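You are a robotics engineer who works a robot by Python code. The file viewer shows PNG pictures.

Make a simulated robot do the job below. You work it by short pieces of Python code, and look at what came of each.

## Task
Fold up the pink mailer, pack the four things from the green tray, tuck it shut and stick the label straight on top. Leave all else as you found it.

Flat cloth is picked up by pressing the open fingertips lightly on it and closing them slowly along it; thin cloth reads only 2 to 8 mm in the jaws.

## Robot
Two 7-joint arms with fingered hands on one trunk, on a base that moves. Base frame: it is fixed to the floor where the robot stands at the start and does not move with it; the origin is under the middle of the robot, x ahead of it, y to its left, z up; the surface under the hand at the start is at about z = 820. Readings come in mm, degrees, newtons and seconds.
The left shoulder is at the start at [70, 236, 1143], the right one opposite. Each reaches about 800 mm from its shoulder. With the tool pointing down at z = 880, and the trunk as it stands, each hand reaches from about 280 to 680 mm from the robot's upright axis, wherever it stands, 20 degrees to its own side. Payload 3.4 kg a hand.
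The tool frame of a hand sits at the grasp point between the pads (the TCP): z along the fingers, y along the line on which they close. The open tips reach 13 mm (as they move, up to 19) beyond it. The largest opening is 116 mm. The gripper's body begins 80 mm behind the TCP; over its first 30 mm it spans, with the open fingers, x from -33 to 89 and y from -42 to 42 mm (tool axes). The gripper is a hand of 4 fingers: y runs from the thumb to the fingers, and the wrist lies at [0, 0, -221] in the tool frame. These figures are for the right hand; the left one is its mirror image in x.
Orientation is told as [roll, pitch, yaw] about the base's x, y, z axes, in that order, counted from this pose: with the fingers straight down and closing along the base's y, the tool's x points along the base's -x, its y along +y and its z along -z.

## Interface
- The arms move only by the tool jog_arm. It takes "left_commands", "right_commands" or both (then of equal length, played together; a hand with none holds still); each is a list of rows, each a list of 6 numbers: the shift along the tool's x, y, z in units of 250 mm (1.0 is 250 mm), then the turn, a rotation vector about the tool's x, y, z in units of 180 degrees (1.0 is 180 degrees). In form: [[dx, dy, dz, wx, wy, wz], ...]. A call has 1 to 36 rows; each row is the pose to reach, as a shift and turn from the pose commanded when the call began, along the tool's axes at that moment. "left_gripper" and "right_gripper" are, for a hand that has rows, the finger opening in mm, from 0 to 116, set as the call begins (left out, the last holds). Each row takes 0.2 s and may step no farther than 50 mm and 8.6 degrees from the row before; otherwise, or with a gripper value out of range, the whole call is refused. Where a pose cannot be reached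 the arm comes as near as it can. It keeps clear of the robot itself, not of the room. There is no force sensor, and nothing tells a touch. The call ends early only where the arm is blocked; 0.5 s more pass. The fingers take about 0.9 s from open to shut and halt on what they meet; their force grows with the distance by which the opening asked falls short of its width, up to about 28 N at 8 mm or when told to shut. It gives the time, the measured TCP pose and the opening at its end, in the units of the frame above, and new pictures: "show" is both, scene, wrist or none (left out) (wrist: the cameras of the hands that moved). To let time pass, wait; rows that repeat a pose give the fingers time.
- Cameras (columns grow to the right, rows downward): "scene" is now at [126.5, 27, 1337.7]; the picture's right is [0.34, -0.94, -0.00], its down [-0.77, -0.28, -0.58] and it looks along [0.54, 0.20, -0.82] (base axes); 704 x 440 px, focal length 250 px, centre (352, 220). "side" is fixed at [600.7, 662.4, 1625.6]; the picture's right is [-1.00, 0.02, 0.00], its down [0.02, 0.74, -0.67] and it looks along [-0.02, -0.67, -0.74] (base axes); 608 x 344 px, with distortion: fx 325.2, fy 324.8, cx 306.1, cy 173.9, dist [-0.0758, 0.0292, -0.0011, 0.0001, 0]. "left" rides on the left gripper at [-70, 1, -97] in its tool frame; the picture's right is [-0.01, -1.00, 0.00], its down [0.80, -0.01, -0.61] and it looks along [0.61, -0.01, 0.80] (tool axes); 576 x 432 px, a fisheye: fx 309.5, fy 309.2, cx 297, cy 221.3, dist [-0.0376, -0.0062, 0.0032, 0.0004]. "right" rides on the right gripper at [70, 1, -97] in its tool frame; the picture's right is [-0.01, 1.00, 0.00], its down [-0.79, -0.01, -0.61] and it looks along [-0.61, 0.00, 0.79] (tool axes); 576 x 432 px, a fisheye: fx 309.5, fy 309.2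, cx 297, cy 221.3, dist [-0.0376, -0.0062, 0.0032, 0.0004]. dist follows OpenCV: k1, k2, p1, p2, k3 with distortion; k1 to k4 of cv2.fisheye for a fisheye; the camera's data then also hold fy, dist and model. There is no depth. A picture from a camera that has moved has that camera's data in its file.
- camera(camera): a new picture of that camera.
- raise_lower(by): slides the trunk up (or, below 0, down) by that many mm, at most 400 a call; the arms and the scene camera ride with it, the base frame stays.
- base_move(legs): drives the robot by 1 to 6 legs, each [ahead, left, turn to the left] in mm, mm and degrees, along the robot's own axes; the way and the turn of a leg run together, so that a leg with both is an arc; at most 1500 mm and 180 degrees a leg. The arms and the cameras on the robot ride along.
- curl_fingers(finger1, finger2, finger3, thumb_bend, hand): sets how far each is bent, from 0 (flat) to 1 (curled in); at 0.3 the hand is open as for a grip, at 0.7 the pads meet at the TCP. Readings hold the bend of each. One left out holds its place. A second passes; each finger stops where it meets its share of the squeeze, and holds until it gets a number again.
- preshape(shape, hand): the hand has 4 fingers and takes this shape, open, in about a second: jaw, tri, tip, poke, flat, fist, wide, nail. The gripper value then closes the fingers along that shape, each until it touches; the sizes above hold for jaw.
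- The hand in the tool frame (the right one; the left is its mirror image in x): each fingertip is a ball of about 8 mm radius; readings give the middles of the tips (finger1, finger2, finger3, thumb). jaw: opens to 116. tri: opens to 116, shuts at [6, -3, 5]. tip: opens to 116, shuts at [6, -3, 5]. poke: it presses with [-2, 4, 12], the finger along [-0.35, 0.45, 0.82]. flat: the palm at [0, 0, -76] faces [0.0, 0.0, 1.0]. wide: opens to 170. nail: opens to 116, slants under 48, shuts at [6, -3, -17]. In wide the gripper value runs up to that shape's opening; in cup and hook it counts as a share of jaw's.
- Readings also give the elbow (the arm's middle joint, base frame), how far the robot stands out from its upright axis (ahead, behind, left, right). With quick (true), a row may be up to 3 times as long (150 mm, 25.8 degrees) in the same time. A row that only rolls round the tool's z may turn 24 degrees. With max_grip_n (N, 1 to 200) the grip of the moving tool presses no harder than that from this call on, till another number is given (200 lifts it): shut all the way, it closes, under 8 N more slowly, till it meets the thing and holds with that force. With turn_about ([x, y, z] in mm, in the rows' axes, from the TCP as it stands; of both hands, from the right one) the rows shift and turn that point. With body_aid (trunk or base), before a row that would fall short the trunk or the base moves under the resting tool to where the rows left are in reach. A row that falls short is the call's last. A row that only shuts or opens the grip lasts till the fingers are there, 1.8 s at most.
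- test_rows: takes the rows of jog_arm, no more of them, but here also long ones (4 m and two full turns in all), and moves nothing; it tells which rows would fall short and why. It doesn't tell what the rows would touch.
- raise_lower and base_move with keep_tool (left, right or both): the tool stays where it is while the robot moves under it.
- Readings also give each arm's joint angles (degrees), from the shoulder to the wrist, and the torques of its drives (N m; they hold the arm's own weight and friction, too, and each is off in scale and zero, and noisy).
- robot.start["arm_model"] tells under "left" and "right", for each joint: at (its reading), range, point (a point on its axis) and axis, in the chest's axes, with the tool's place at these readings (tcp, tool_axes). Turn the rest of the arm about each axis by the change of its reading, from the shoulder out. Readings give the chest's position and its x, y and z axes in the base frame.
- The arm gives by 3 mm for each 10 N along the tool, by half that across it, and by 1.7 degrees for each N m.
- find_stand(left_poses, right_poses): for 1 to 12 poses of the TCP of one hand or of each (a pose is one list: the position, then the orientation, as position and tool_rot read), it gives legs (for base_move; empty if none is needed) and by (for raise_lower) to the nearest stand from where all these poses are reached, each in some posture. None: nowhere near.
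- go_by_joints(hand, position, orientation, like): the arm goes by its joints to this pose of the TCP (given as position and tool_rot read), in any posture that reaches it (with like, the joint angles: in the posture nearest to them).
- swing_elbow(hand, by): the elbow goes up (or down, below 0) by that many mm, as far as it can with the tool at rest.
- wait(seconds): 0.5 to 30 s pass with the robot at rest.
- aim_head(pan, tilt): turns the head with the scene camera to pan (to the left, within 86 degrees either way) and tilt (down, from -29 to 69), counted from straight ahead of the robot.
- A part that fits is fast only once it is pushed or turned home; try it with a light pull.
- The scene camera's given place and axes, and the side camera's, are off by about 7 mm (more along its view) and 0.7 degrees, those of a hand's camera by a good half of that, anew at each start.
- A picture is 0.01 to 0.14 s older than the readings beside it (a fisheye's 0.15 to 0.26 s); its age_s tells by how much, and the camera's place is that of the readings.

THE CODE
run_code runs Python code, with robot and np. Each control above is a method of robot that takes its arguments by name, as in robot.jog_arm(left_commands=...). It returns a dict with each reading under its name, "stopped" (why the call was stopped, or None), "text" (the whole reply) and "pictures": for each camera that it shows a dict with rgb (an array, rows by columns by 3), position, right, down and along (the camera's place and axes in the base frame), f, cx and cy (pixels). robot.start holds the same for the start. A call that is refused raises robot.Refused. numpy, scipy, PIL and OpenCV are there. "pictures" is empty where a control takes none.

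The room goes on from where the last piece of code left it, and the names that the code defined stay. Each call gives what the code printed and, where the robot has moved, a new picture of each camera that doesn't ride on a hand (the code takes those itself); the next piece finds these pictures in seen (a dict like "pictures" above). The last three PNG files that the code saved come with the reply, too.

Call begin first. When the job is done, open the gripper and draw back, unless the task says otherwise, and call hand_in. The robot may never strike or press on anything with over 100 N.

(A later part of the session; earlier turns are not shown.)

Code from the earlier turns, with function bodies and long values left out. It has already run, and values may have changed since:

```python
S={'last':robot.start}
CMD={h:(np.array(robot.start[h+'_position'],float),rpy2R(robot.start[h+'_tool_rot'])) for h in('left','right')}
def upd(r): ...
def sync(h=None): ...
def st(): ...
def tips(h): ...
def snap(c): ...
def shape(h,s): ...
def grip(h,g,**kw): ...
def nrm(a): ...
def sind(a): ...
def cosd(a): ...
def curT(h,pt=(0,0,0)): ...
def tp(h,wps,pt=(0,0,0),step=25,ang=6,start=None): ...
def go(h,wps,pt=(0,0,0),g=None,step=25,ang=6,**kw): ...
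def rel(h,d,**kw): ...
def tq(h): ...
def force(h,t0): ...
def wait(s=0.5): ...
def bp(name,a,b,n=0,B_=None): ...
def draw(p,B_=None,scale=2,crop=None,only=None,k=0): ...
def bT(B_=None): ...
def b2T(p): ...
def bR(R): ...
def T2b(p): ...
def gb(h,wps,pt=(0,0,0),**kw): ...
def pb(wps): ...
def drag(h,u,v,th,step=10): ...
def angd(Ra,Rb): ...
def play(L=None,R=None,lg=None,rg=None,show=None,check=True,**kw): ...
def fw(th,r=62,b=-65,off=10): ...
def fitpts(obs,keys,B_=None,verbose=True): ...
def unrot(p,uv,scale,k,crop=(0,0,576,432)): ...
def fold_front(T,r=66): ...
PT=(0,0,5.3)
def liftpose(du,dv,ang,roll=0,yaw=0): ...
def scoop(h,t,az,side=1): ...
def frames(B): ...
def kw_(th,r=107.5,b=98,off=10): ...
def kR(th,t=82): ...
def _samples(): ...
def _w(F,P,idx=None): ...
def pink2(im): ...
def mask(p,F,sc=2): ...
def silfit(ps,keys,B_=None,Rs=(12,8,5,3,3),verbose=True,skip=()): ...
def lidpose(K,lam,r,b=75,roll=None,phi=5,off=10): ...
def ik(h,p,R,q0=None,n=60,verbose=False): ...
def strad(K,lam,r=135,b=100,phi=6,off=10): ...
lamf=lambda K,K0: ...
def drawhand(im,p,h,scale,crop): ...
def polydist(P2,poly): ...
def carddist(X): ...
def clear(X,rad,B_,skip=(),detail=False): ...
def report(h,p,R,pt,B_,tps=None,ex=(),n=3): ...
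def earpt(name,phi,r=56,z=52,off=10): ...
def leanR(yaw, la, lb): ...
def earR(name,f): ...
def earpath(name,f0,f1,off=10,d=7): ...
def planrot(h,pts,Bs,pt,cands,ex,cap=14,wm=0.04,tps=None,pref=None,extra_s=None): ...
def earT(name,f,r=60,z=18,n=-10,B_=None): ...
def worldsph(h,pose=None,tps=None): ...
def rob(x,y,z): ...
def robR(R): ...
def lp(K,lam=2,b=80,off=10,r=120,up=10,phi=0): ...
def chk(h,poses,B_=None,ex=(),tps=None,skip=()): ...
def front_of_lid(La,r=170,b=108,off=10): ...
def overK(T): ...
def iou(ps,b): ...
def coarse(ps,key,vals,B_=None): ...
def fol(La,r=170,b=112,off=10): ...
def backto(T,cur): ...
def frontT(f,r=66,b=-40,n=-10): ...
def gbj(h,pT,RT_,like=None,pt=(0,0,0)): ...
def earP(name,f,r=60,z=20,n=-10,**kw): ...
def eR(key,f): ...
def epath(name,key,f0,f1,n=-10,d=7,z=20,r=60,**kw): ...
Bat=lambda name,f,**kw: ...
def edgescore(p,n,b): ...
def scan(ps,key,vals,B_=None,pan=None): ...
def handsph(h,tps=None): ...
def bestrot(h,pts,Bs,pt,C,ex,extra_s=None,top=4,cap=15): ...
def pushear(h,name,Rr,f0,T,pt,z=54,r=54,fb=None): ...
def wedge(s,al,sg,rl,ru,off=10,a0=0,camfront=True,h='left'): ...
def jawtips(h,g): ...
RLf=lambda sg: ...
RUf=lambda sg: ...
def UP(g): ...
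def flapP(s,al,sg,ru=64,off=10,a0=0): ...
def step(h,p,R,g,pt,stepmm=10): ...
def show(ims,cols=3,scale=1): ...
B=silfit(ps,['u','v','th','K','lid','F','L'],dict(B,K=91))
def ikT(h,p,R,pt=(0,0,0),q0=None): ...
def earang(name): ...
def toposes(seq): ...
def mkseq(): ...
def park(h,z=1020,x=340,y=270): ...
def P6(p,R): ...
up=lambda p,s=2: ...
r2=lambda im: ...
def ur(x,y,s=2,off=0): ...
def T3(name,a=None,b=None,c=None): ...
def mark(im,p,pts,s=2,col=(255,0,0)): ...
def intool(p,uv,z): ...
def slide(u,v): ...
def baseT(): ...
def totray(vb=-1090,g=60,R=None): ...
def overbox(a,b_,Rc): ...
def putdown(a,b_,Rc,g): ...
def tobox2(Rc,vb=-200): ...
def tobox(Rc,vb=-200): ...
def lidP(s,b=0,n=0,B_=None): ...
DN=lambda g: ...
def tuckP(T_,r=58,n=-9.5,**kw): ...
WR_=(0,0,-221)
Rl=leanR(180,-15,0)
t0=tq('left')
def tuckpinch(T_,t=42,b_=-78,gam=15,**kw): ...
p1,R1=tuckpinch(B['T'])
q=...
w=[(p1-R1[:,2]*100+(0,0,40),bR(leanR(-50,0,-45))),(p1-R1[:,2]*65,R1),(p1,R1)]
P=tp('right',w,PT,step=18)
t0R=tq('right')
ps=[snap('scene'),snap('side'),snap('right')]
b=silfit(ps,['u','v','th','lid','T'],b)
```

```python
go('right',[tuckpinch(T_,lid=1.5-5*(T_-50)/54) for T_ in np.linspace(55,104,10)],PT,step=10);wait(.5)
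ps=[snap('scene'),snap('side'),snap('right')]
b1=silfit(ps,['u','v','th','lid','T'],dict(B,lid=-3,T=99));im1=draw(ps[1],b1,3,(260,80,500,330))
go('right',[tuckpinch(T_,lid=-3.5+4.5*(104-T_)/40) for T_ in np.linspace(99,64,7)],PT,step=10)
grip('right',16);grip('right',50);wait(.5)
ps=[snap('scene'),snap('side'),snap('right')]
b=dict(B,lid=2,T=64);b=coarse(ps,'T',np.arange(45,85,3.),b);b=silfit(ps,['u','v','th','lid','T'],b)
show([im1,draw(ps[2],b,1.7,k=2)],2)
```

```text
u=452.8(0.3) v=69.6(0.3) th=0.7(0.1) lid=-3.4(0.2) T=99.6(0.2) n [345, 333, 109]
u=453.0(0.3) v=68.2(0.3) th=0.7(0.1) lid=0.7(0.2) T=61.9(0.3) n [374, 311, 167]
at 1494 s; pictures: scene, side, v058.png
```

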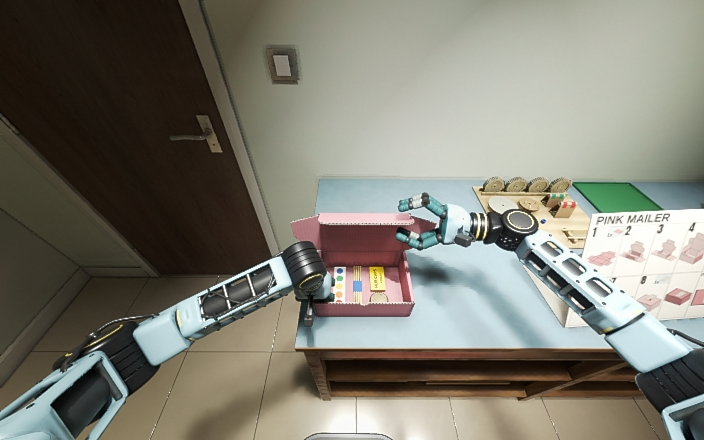

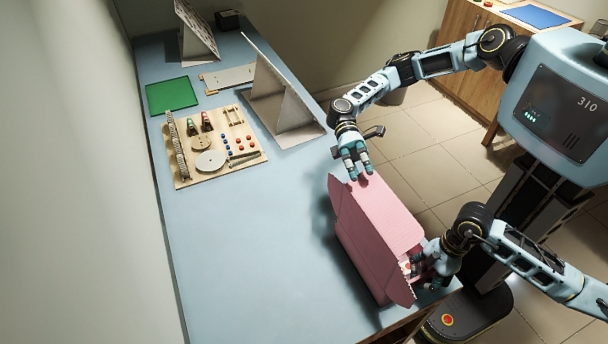

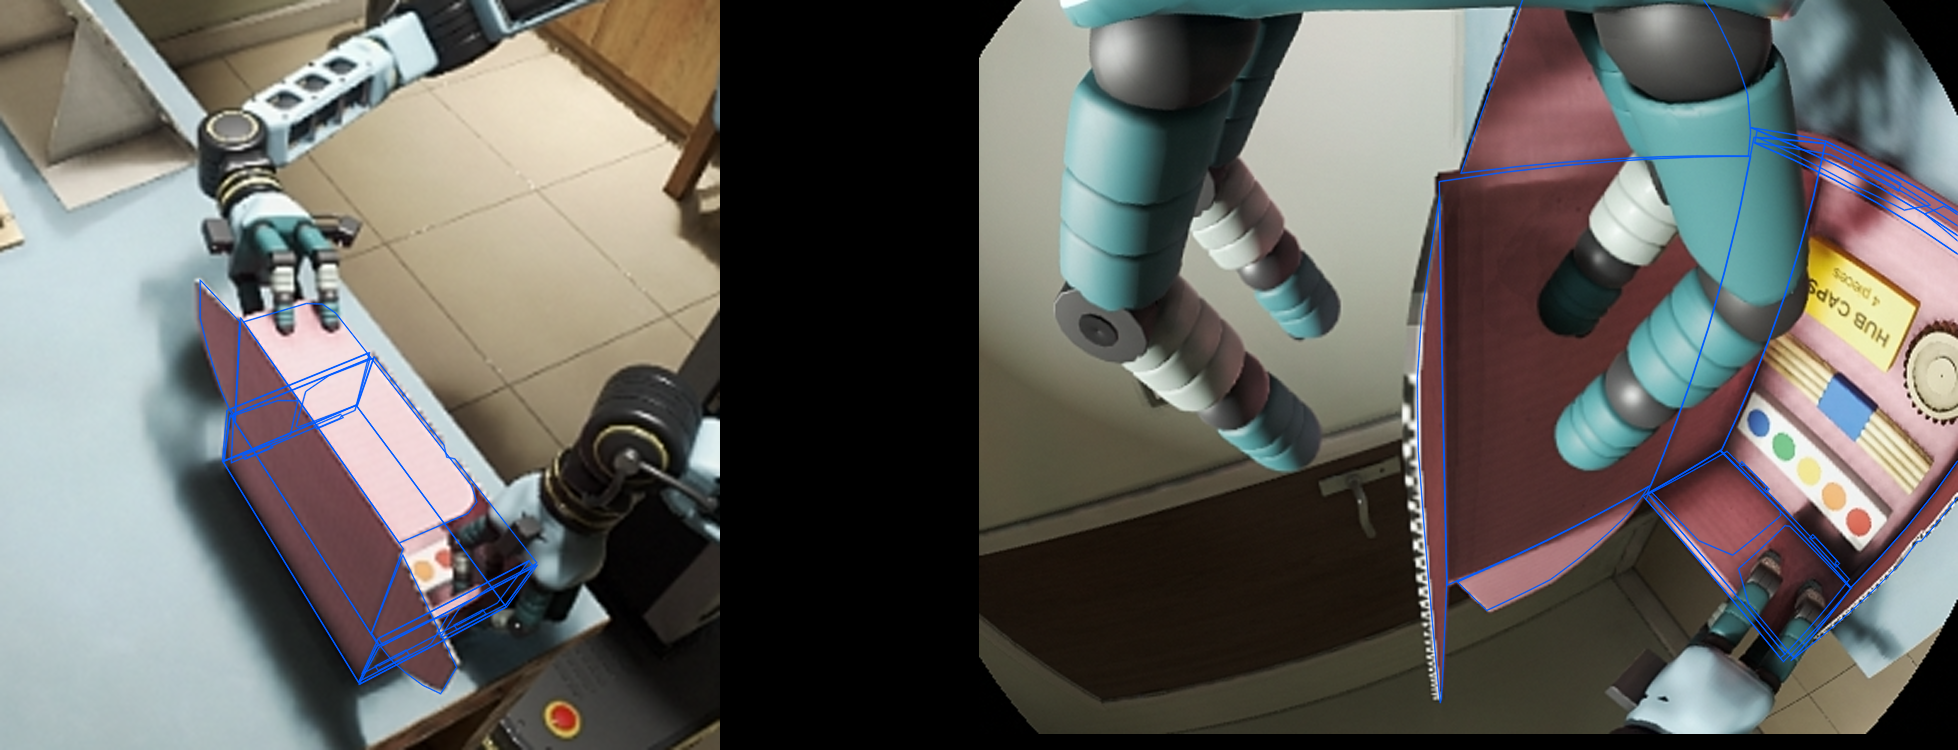

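```python
B.update(b)
p,R=curT('right',PT);go('right',[(p-R[:,2]*70,R)],PT)
grip('left',50);gb('left',[((-55,118,125),None)],PT)
def wingpinch(h,w,lid,P_=47,s=98,d=38,B_=None):
    n='WL' if h=='left' else 'WR';sd=1 if h=='left' else -1
    F=frames(dict(B_ or B,**{n:w,'lid':lid}))[n];sh=np.array([1.,0,0]);dh=np.array([0,sd,0.])
    z=-(sind(P_)*sh+cosd(P_)*dh);x=(-cosd(P_)*sh+sind(P_)*dh)*(-sd)
    return (F@np.array([157.5+s,sd*(108.5+d),0,1]))[:3],F[:3,:3]@np.stack([x,np.cross(z,x),z],1)
for h in('right','left'):
    q=np.array([70,50,-70,80,110,-90,-110.]);n='WL' if h=='left' else 'WR'
    for w,lid in [(0,0),(30,0),(60,0),(90,0),(100,0),(98,15),(96,30),(95,40),(95,46)]:
        p,R=wingpinch(h,w,lid);bb=dict(B,WL=w,WR=w,lid=lid);q,e=ikT(h,p,R,PT,q)
        Sx,tag=handsph(h,jawtips(h,3));X=p+(Sx[:,:3]-PT)@R.T;D=clear(X,Sx[:,3],bb,skip=(n,),detail=True);o=sorted((round(float(v.min())),k,str(tag[v.argmin()])) for k,v in D.items())[:3]
        print(h,w,lid,o,q,e)
```

```text
right 0 0 [(16, 'lid', 't1'), (39, 'T', 't1'), (82, 'R', 't0')] [  66.   41.  -62.   64.  110.  -80. -166.] 0.0
right 30 0 [(16, 'lid', 't1'), (33, 'T', 'p1'), (77, 'R', 't0')] [  57.   59.  -62.   98.   96.  -53. -124.] 0.0
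right 60 0 [(16, 'lid', 't2'), (18, 'T', 'p1'), (73, 'R', 't0')] [ 47.  59. -56. 119.  52. -55. -65.] 0.0
right 90 0 [(6, 'T', 'p1'), (14, 'lid', 't1'), (72, 'R1', 't3')] [ 46.  43. -59. 122.  23. -84. -28.] 0.0
right 100 0 [(2, 'T', 'p1'), (12, 'lid', 't1'), (73, 'R1', 't3')] [ 47.  36. -61. 119.  18. -94. -20.] 0.0
right 98 15 [(3, 'T', 'p1'), (13, 'lid', 't1'), (56, 'R1', 't3')] [ 39.  43. -69. 127.  -5. -86. -10.] 0.0
right 96 30 [(4, 'T', 'p1'), (13, 'lid', 't1'), (34, 'R1', 't3')] [ 32.  46. -79. 126. -33. -79.   3.] 0.0
right 95 40 [(4, 'T', 'p1'), (13, 'lid', 't1'), (18, 'R1', 't3')] [ 29.  45. -84. 119. -51. -79.  13.] 0.0
right 95 46 [(4, 'T', 'p1'), (8, 'R', 'd3'), (8, 'R1', 'd3')] [ 28.  43. -87. 113. -61. -80.  20.] 0.0
left 0 0 [(16, 'lid', 't1'), (39, 'T', 't1'), (82, 'L', 't0')] [  64.   40.  -63.   73.  107.  -72. -156.] 0.0
left 30 0 [(16, 'lid', 't2'), (33, 'T', 'p1'), (77, 'L', 't0')] [  56.   53.  -62.  104.   82.  -52. -108.] 0.0
left 60 0 [(16, 'lid', 't2'), (18, 'T', 'p1'), (73, 'L', 't0')] [ 46.  48. -57. 120.  40. -65. -55.] 0.0
left 90 0 [(6, 'T', 'p1'), (14, 'lid', 't1'), (73, 'L', 't3')] [ 47.  30. -62. 117.  16. -93. -24.] 0.0
left 100 0 [(2, 'T', 'p1'), (12, 'lid', 't1'), (73, 'L', 't3')] [  48.   23.  -63.  112.   11. -101.  -16.] 0.0
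left 98 15 [(3, 'T', 'p1'), (13, 'lid', 't1'), (56, 'L1', 't3')] [ 43.  29. -74. 120.  -9. -95.  -7.] 0.0
left 96 30 [(4, 'T', 'p1'), (13, 'lid', 't1'), (34, 'L1', 't3')] [ 39.  32. -86. 119. -33. -91.   4.] 0.0
left 95 40 [(4, 'T', 'p1'), (13, 'lid', 't1'), (18, 'L1', 't3')] [ 37.  31. -93. 113. -47. -91.  12.] 0.0
left 95 46 [(4, 'T', 'p1'), (8, 'L', 'd3'), (8, 'L1', 'd3')] [ 36.  29. -96. 107. -55. -92.  17.] 0.0
at 1498 s; pictures: scene, side
```

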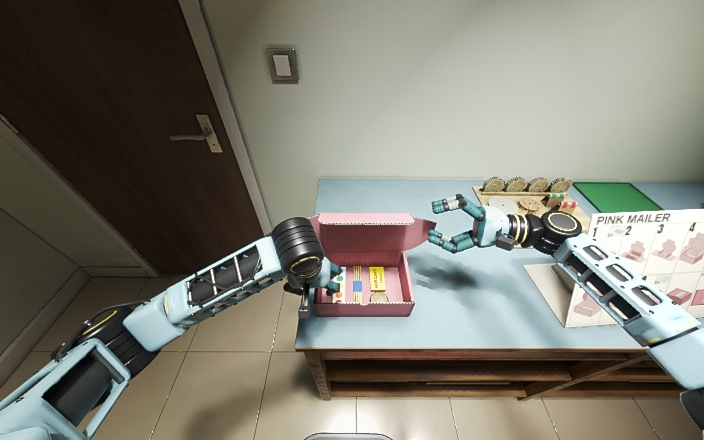

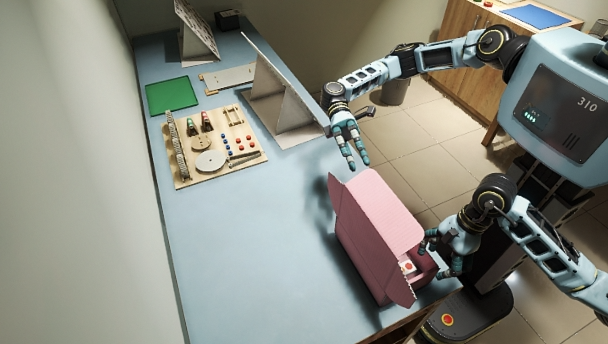

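```python
pR,RR=wingpinch('right',B['WR'],B['lid']);pL,RL=wingpinch('left',B['WL'],B['lid'])
PR=tp('right',[(b2T((40,-230,265)),bR(leanR(30,0,-60))),(pR-RR[:,2]*75,RR)],PT,step=18)
PL=tp('left',[(b2T((-50,190,170)),bR(leanR(150,-10,15))),(b2T((20,230,240)),bR(leanR(105,-3,35))),(pL-RL[:,2]*75,RL)],PT,step=18)
print(chk('right',PR),chk('left',PL))
play(L=PL,R=PR,lg=40,rg=40)
upd(robot.base_move(legs=[[-10.,-33.,0.]],keep_tool='both'));sync()
PR=tp('right',[(pR,RR)],PT,step=12);PL=tp('left',[(pL,RL)],PT,step=12)
play(L=PL,R=PR);wait(.5);st()
ps=[snap('scene'),snap('side'),snap('right'),snap('left')]
b=silfit(ps,['u','v','th','lid','T','WL','WR'])
show([draw(ps[3],b,1.6,k=2),draw(ps[2],b,1.6,k=2)],2)
```

```text
(30.3, 3, 22, 'WR', 't2') (38.4, 0, 18, 'L1', 't0')
left [ 527.5  218.4 1003.9] [-1.6 43.1 86.8] jaw 38.2 err [ 0.6 -0.9 -0.3] q [  53   32  -36   68   90  -89 -162] elb [ 230.  434. 1118.]
right [ 527.7  -80.3 1004.8] [ -1.8 -42.9  89.7] jaw 39.0 err [0.7 0.6 0.7] q [  56   34  -44   68   94  -84 -159] elb [ 223. -303. 1130.]
t 1508.4 base [-49.  73.] -0.9 chest z 1244.3
u=452.0(0.2) v=69.2(0.3) th=-0.2(0.1) lid=0.2(0.1) T=62.4(0.3) WL=-0.3(0.5) WR=-0.9(0.5) n [414, 285, 314, 423]
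at 1508 s; pictures: scene, side, v059.png
```

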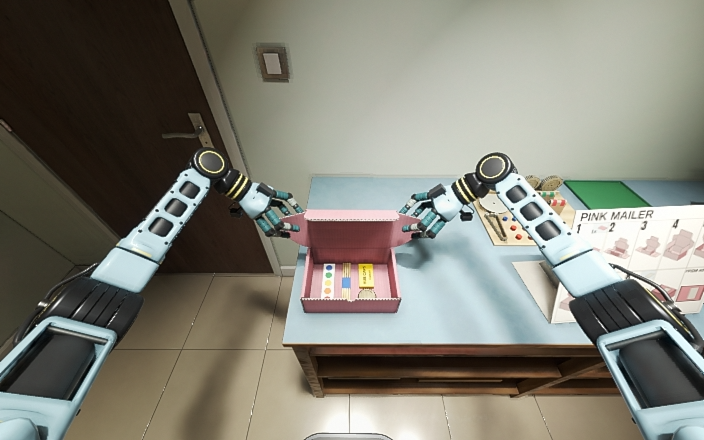

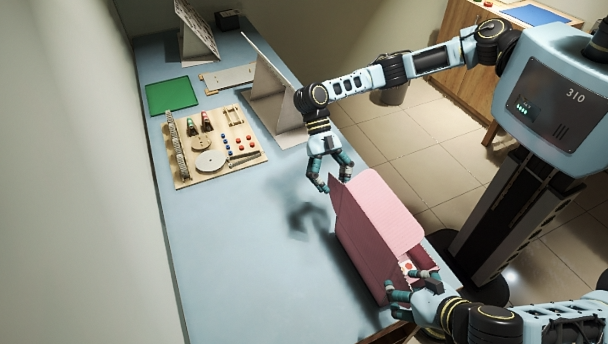

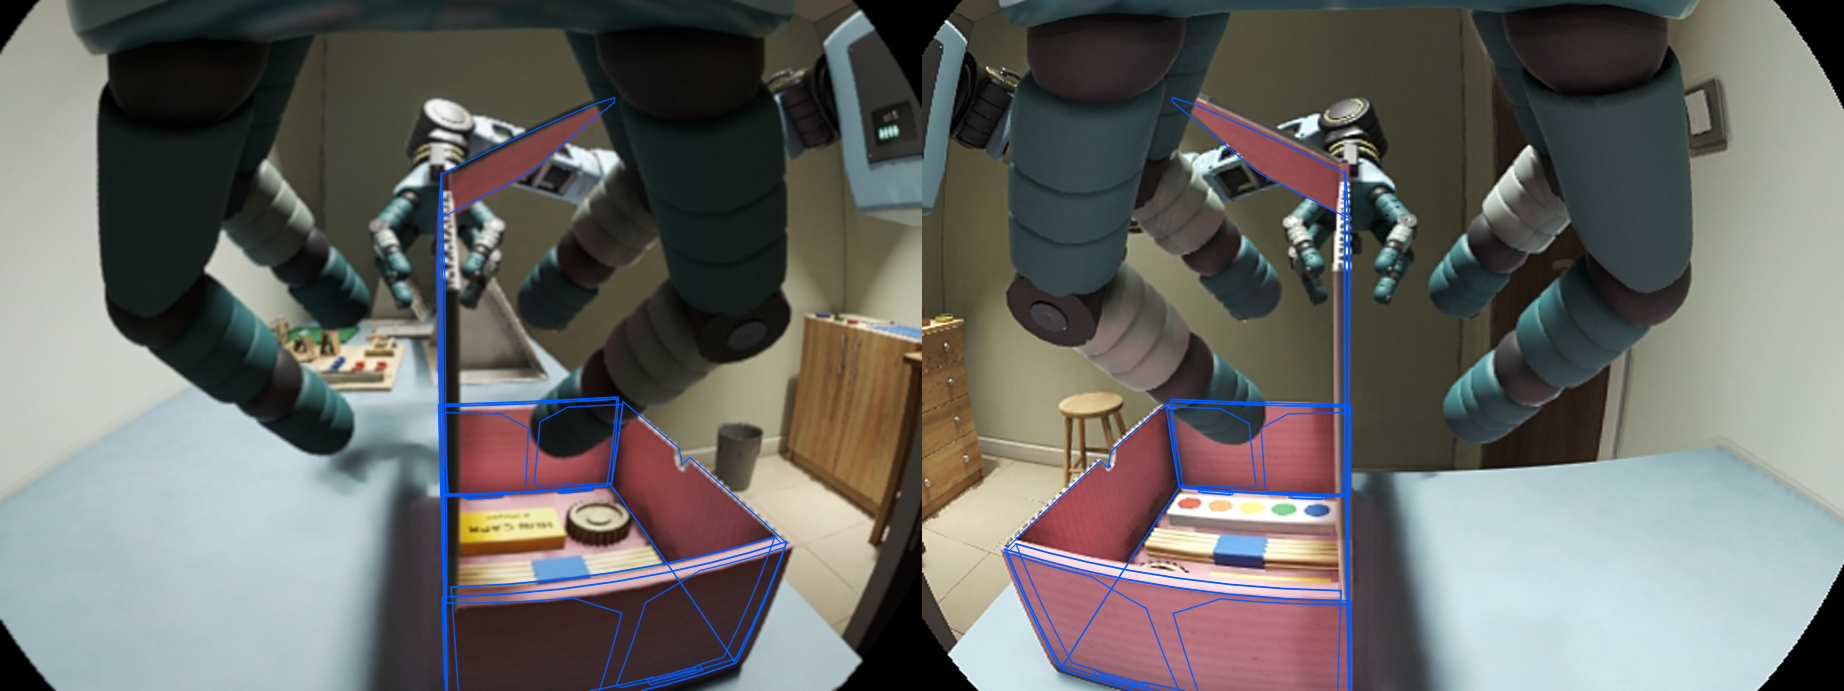

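```python
B.update(u=452.0,v=69.0,th=0.0,lid=0.2,T=62.4,WL=-0.5,WR=-0.5)
def both(seq,dz=0,**kw):
    PL=tp('left',[(lambda x:(x[0]+(0,0,dz),x[1]))(wingpinch('left',w,l)) for w,l in seq],PT,step=10,ang=5)
    PR=tp('right',[(lambda x:(x[0]+(0,0,dz),x[1]))(wingpinch('right',w,l)) for w,l in seq],PT,step=10,ang=5)
    assert abs(len(PL)-len(PR))<=1,(len(PL),len(PR))
    return play(L=PL,R=PR,**kw)
both([(-0.5,0.2)])
play(lg=0,rg=0,max_grip_n=200);print(S['last']['left_fingertips'],S['last']['right_fingertips'])
both([(w,0.2-2*min(w/30,1)) for w in np.linspace(4,55,13)],dz=-0.7);wait(.5)
print(S['last']['left_fingertips'],S['last']['right_fingertips'])
ps=[snap('scene'),snap('side'),snap('right'),snap('left')]
b=silfit(ps,['u','v','th','lid','T','WL','WR'],dict(B,WL=50,WR=50,lid=-1))
show([draw(ps[3],b,1.3,k=2),draw(ps[2],b,1.3,k=2),draw(ps[0],b,2.6,(230,130,460,346))],3)
```

```text
[[-19.6, 8.5, 4.0], [19.3, 8.4, 4.8], [19.3, -4.1, 3.1], [-18.0, -2.8, 4.3]] [[19.6, 8.4, 3.7], [-19.5, 8.0, 4.0], [-19.1, -4.6, 2.7], [19.3, -3.3, 5.0]]
[[-19.6, 8.5, 4.0], [19.3, 8.4, 4.8], [19.3, -4.1, 3.1], [-18.0, -2.8, 4.3]] [[19.6, 8.4, 3.7], [-19.5, 8.0, 4.0], [-19.1, -4.6, 2.7], [19.3, -3.3, 5.0]]
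u=451.8(0.2) v=69.1(0.2) th=0.6(0.1) lid=-1.5(0.1) T=59.8(0.6) WL=54.8(0.6) WR=54.8(0.3) n [387, 317, 171, 144]
at 1515 s; pictures: scene, side
```

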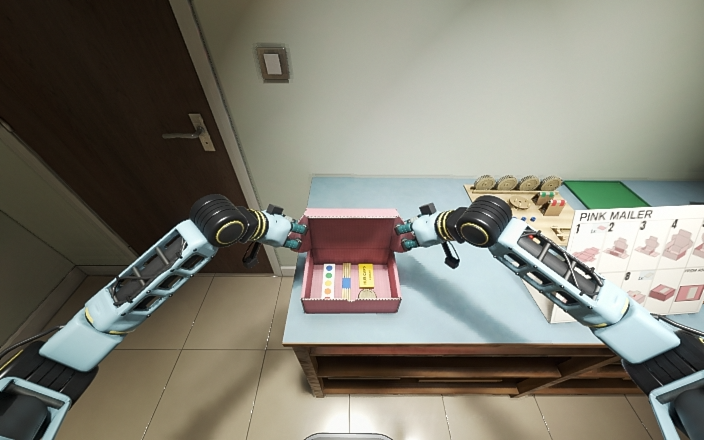

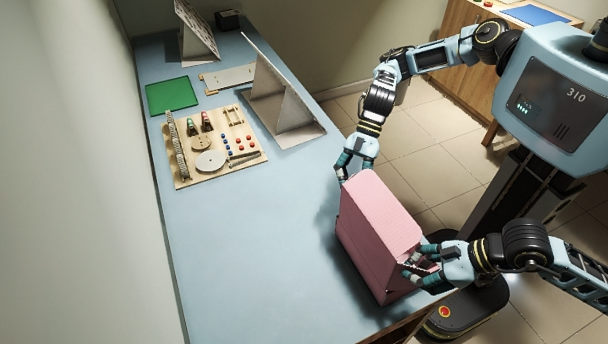

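```python
both([(w,-1.8) for w in np.linspace(59,96,10)],dz=-0.7);wait(.5)
ps=[snap('scene'),snap('side'),snap('right'),snap('left')]
b=silfit(ps,['u','v','th','lid','T','WL','WR'],dict(B,WL=94,WR=94,lid=-1.5))
show([r2(up(ps[3],1.6)),r2(up(ps[2],1.6))],2)
```

```text
u=452.4(0.3) v=68.7(0.2) th=0.1(0.2) lid=-1.5(0.2) T=55.8(1.8) WL=95.4(1.1) WR=94.7(0.4) n [345, 288, 53, 35]
at 1518 s; pictures: scene, side, v061.png
```

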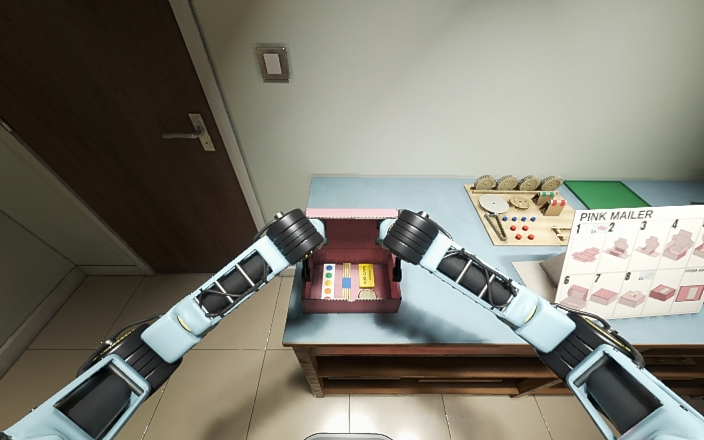

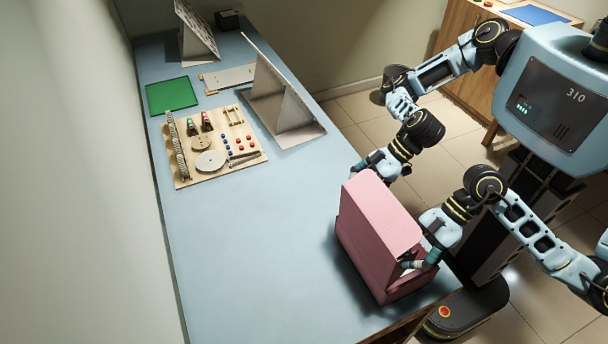

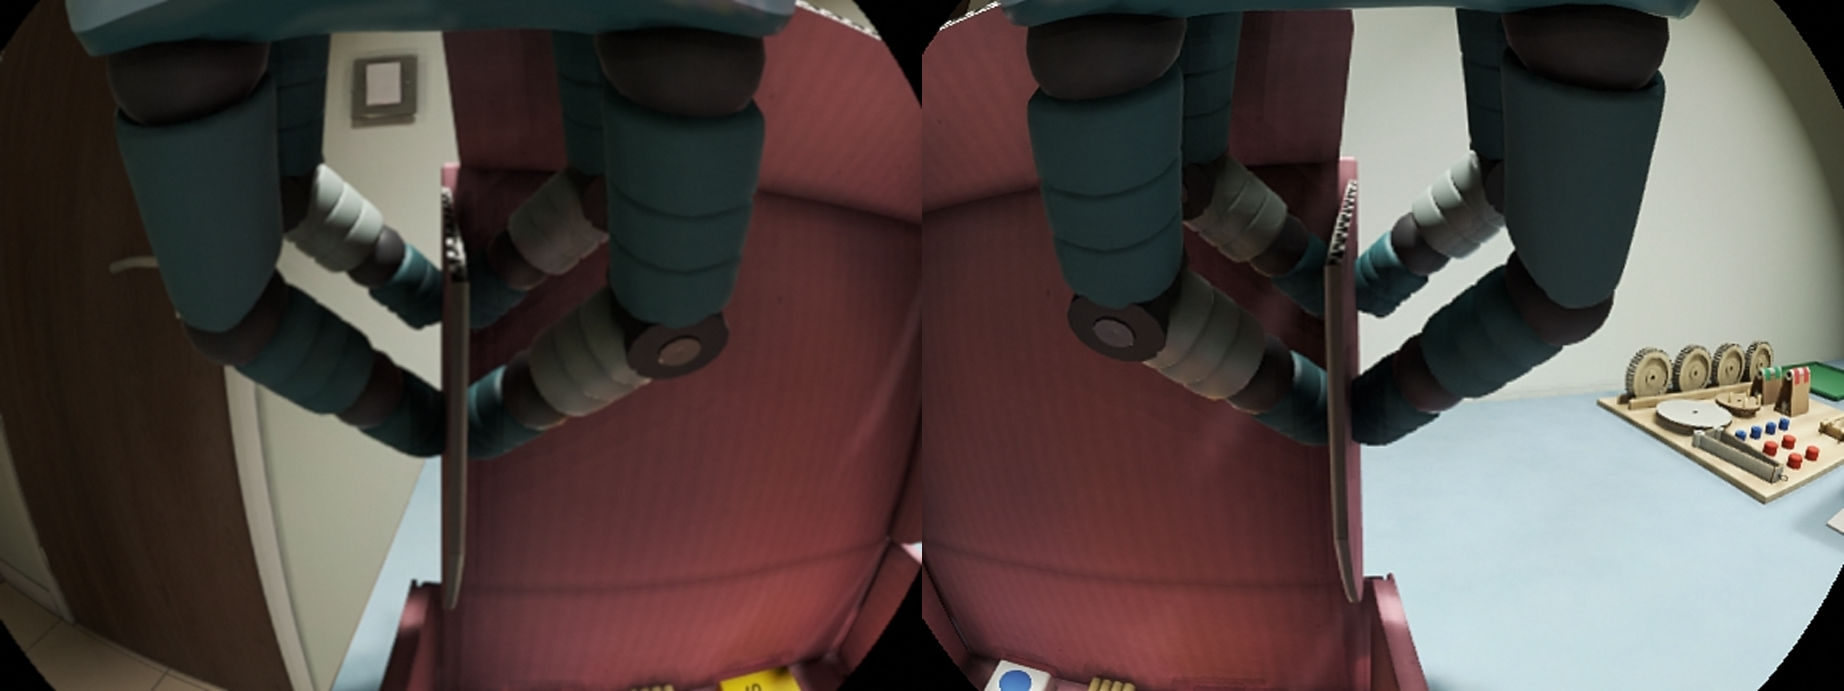

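```python
tL,tR=tq('left'),tq('right')
both([(96,l) for l in np.linspace(2,24,7)],dz=-1.2);wait(.5)
ps=[snap('scene'),snap('side'),snap('right'),snap('left')]
b=silfit(ps,['u','v','th','pitch','z','lid','T'],dict(B,WL=95,WR=95,lid=24,T=60));print(force('left',tL),force('right',tR))
i1=[r2(up(ps[3],1.25)),r2(up(ps[2],1.25)),draw(ps[1],b,2.4,(260,110,500,335))]
ok=abs(b['pitch'])<2.5 and abs(b['u']-452)<6
if ok:
    both([(96-2*(l-24)/22,l) for l in np.linspace(27,46,7)],dz=-1.2);wait(.5)
    ps=[snap('scene'),snap('side'),snap('right'),snap('left')]
    b=silfit(ps,['u','v','th','pitch','z','lid','T'],dict(B,WL=93,WR=93,lid=46,T=60));print(force('left',tL),force('right',tR))
    i1+=[r2(up(ps[3],1.25)),r2(up(ps[2],1.25)),draw(ps[1],b,2.4,(260,110,500,335))]
show(i1,3)
```

```text
u=451.5(0.4) v=68.2(0.2) th=-0.1(0.2) pitch=0.1(0.6) z=822.8(0.4) lid=25.1(0.6) T=58.9(1.5) n [187, 346, 112, 59]
[ 6.4 -1.6  0.3] [7.5 0.9 3.1]
u=453.5(0.6) v=69.4(0.3) th=0.6(0.2) pitch=-1.5(0.9) z=820.9(0.5) lid=44.8(0.9) T=60.9(1.3) n [304, 333, 31, 28]
[14.4 -4.1  1. ] [13.7  5.2 -0.8]
at 1523 s; pictures: scene, side
```

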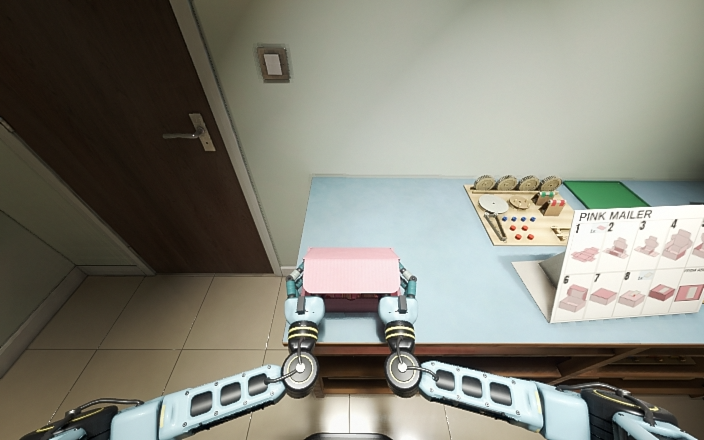

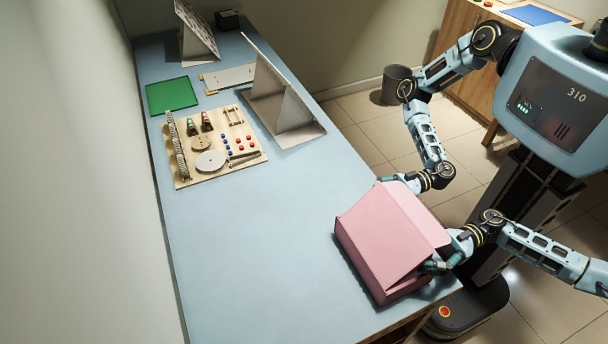

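View /workdir/runs/start0/v062.png

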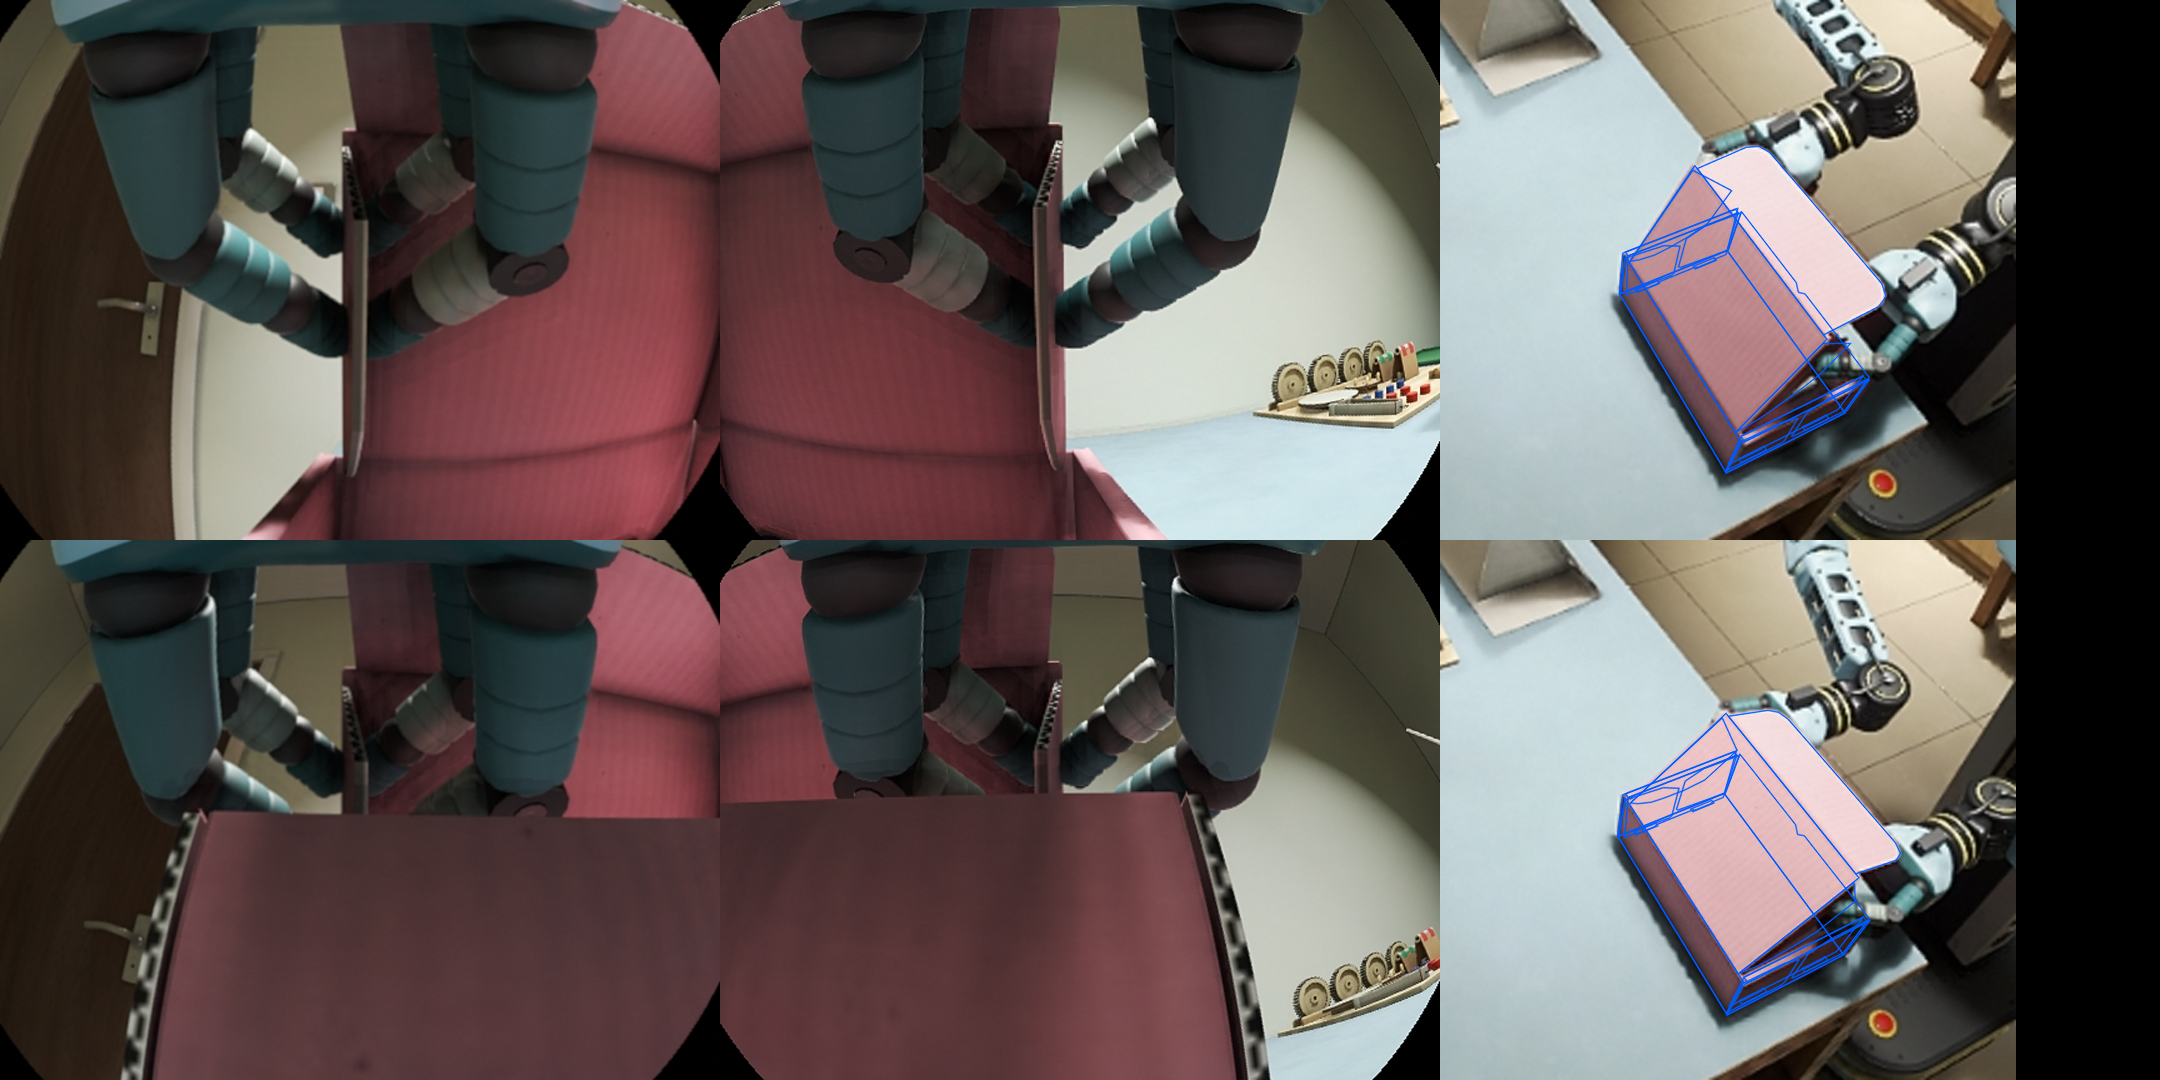

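```python
B.update(u=452.3,v=68.8,th=0.1,lid=46,T=61,WL=91,WR=91)
both([(91.5,46)],dz=-1.2)
grip('right',22)
p,R=curT('right',PT)
P=tp('right',[(p-R[:,2]*68,R),(p-R[:,2]*75+(0,-85,5),R)],PT,step=12);print(chk('right',P,tps=jawtips('right',22),skip=('WR',)),chk('right',P[5:],tps=jawtips('right',22)))
play(R=P);wait(.5)
def twedge(lid,T_,rl=45,ru=45,b0=0,off=9.5):
    bb=dict(B,lid=lid,T=T_);Pl=bp('T',306.5+rl,b0,-off,bb);Pu=bp('lid',306.5-ru,b0,-off,bb)
    y=nrm(Pl-Pu);x=-bT()[:3,1];return (Pl+Pu)/2,np.stack([x,y,np.cross(x,y)],1),np.linalg.norm(Pl-Pu)-16,bb
for l,T_ in [(46,61),(46,85),(48,107),(58,107),(68,106)]:
    p,R,g,bb=twedge(l,T_);print(l,T_,T2b(p).round(),round(g),R[:,2].round(2),'tip',T2b(bp('T',382,0,0,bb)).round(1),report('right',p,R,np.array(PT),bb,jawtips('right',g),ex=('t0','t1','t2','t3')),ikT('right',p,R,PT,[70,40,-70,90,90,-90,-120]))
ps=[snap('scene'),snap('side'),snap('right')]
b=silfit(ps,['u','v','th','lid','T'])
show([r2(up(ps[2],1.5)),draw(ps[1],b,2.8,(260,110,500,335))],2)
```

```text
(7.1, 2, 14, 'T', 'p1') (10.8, 1, 9, 'T', 'd1')
46 61 [-36.   0. 169.] 71 [-0.22 -0.   -0.97] tip [-104.4    0.   160.8] T/d0:12 lid/d3:12 WL/d2:82 (array([  78.,    7.,  -79.,   67.,   87., -101., -121.]), 0.0)
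46 85 [-33.   0. 160.] 63 [-0.02 -0.   -1.  ] tip [-88.9   0.  133.5] T/d0:11 lid/d3:11 WR/cam:78 (array([  77.,   12.,  -81.,   82.,   78.,  -95., -113.]), 0.0)
48 107 [-30.  -0. 150.] 53 [ 0.21  0.   -0.98] tip [-67.2   0.  111. ] lid/d2:10 T/d0:10 F/d0:66 (array([  76.,   16.,  -83.,   94.,   65.,  -91., -105.]), 0.0)
58 107 [-40.   0. 131.] 53 [ 0.37  0.   -0.93] tip [-70.2   0.   85.7] T/d0:10 lid/d2:10 F/d0:38 (array([ 71.,  19., -87., 104.,  51., -89., -97.]), 0.0)
68 106 [-47.   0. 110.] 53 [ 0.52  0.   -0.85] tip [-70.1   0.   60.4] T/d1:10 lid/d3:10 F/d1:12 (array([ 67.,  20., -91., 110.,  35., -89., -90.]), 0.0)
u=453.1(0.3) v=67.6(0.3) th=0.8(0.2) lid=45.3(0.3) T=59.6(0.5) n [370, 331, 69]
at 1530 s; pictures: scene, side, v063.png
```

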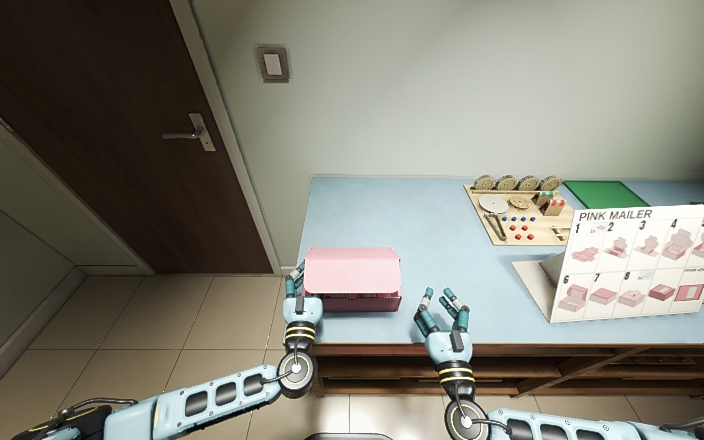

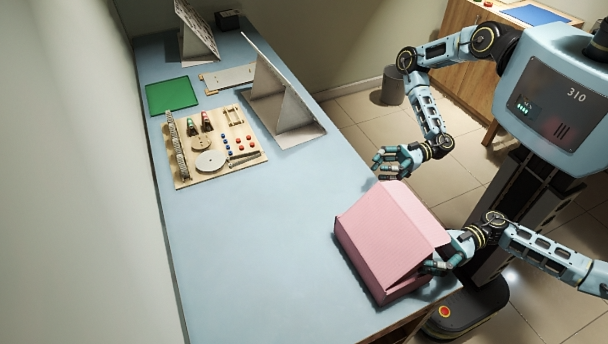

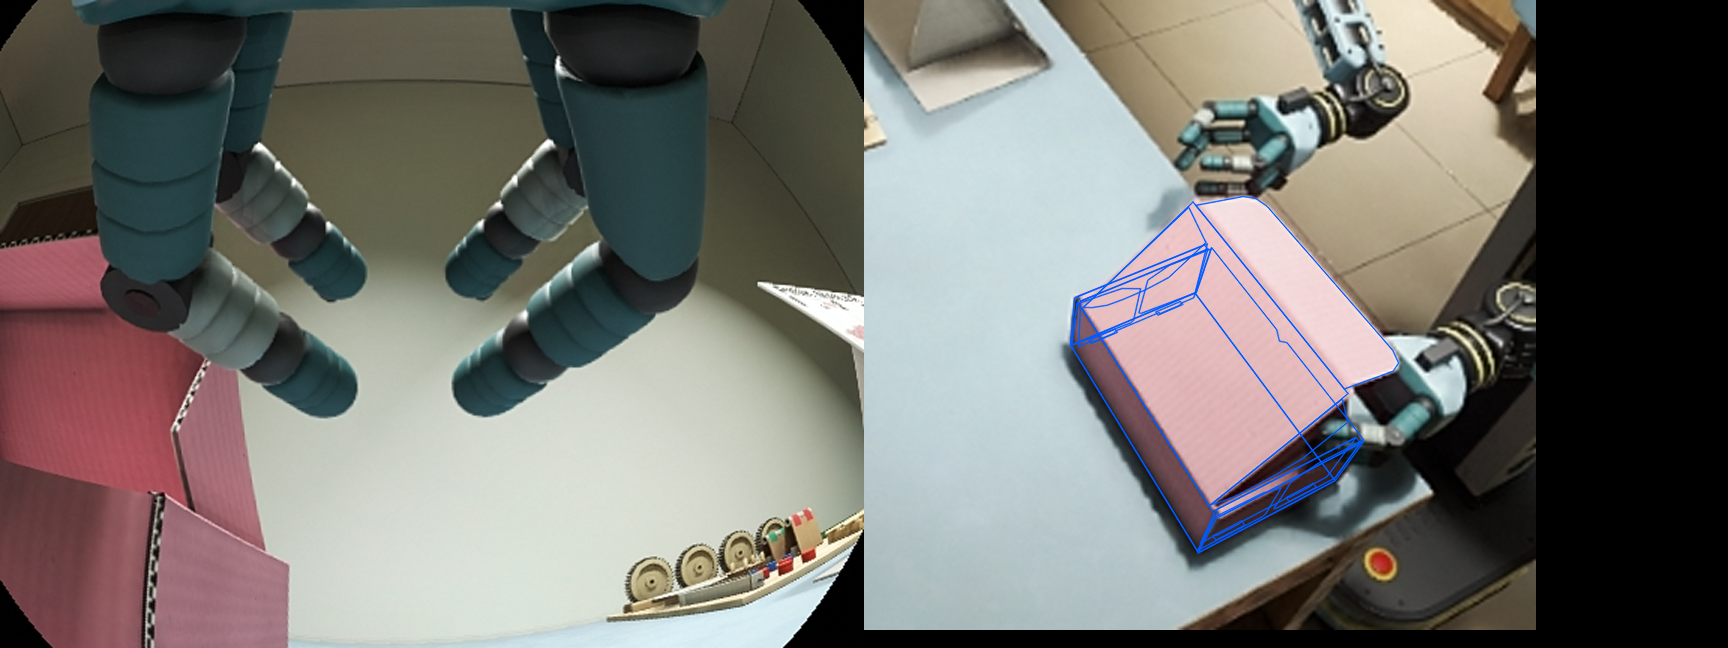

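```python
B.update(u=452.7,v=68.3,th=0.4,lid=45.5,T=60)
p,R,g,bb=twedge(45.5,59,b0=0,off=10)
P=tp('right',[((400,-150,1010),bR(leanR(20,-50,0))),((410,-60,1075),bR(leanR(70,-5,0))),(p+(0,0,50),R),(p,R)],PT,step=18);print(chk('right',P,tps=jawtips('right',g),ex=('t0','t1','t2','t3')))
play(R=P,rg=g)
grip('left',22);wait(.5)
p,R=curT('left',PT)
P=tp('left',[(p-R[:,2]*68,R),(p-R[:,2]*75+(0,85,5),R)],PT,step=12);print(chk('left',P,tps=jawtips('left',22),skip=('WL',)))
play(L=P);wait(.5)
ps=[snap('scene'),snap('side'),snap('right'),snap('left')]
b=silfit(ps,['u','v','th','lid','T'])
show([r2(up(ps[3],1.4)),draw(ps[2],b,1.4,k=2),draw(ps[1],b,2.7,(260,110,500,335))],3)
```

```text
(12.8, 30, 31, 'lid', 'd3')
Traceback (most recent call last):
  File "code188", line 4, in <module>
    play(R=P,rg=g)
    ~~~~^^^^^^^^^^
  File "code35", line 18, in play
    if 'every row is in reach' not in t: raise Short('chunk %d/%d: '%(i,n)+' | '.join(l for l in t['text'].split('\n') if 'fingertips at' not in l))
                                         ^^^^^^^^^^^^^^^^^^^^^^^^^^^^^^^^^^^^^^^^^^^^^^^^^^^^^^^^^^^^^^^^^^^^^^^^^^^^^^^^^^^^^^^^^^^^^^^^^^^^^^^^^^^
Short: chunk 0/31: right hand would fall short: row 5, 6, 7, 8, 9, 10, 11, 12, 13, 14, 15, 16, 17, 18, 19 (row 5: joint 4 at its end (1 is at the shoulder); short by 5.0 mm and 3.0 degrees; another posture of the arm reaches the last pose; with body_aid the robot looks for a place from which the rows are in reach)
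at 1530 s; pictures: scene, side
```

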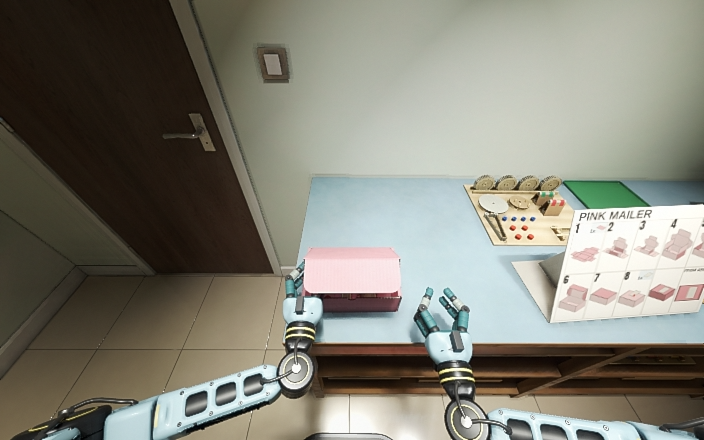

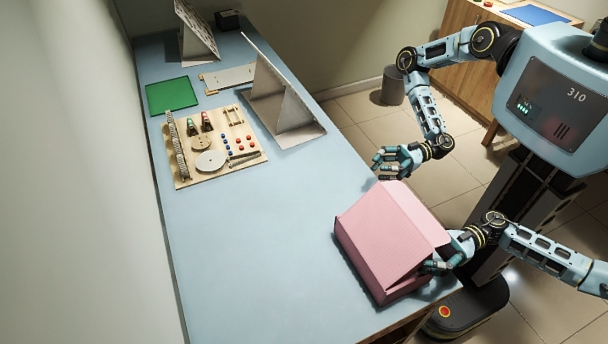

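View /workdir/runs/start0/v064.png

```text
The path /workdir/runs/start0/v064.png does not exist. Please provide a valid path.
```

```python
p,R,g,bb=twedge(45.5,59,b0=0,off=10)
P=tp('right',[((490,-160,950),bR(leanR(0,-85,0))),((480,-150,1020),bR(leanR(30,-35,0))),((430,-60,1075),bR(leanR(70,-3,0))),(p+(0,0,50),R),(p,R)],PT,step=18);print(chk('right',P,tps=jawtips('right',g),ex=('t0','t1','t2','t3')))
play(R=P,rg=g)
grip('left',22);wait(.5)
p,R=curT('left',PT)
P=tp('left',[(p-R[:,2]*68,R),(p-R[:,2]*75+(0,85,5),R)],PT,step=12);print(chk('left',P,tps=jawtips('left',22),skip=('WL',)))
play(L=P);wait(.5)
ps=[snap('scene'),snap('side'),snap('right'),snap('left')]
b=silfit(ps,['u','v','th','lid','T'])
show([r2(up(ps[3],1.2)),draw(ps[2],b,1.2,k=2),draw(ps[1],b,2.3,(260,110,500,335))],3,.95)
```

```text
(12.8, 37, 38, 'lid', 'd3')
(8.5, 0, 14, 'L', 't3')
u=452.6(0.2) v=67.2(0.2) th=0.7(0.2) lid=44.4(0.2) T=59.2(0.5) n [399, 342, 104, 27]
at 1544 s; pictures: scene, side, v064.png
```

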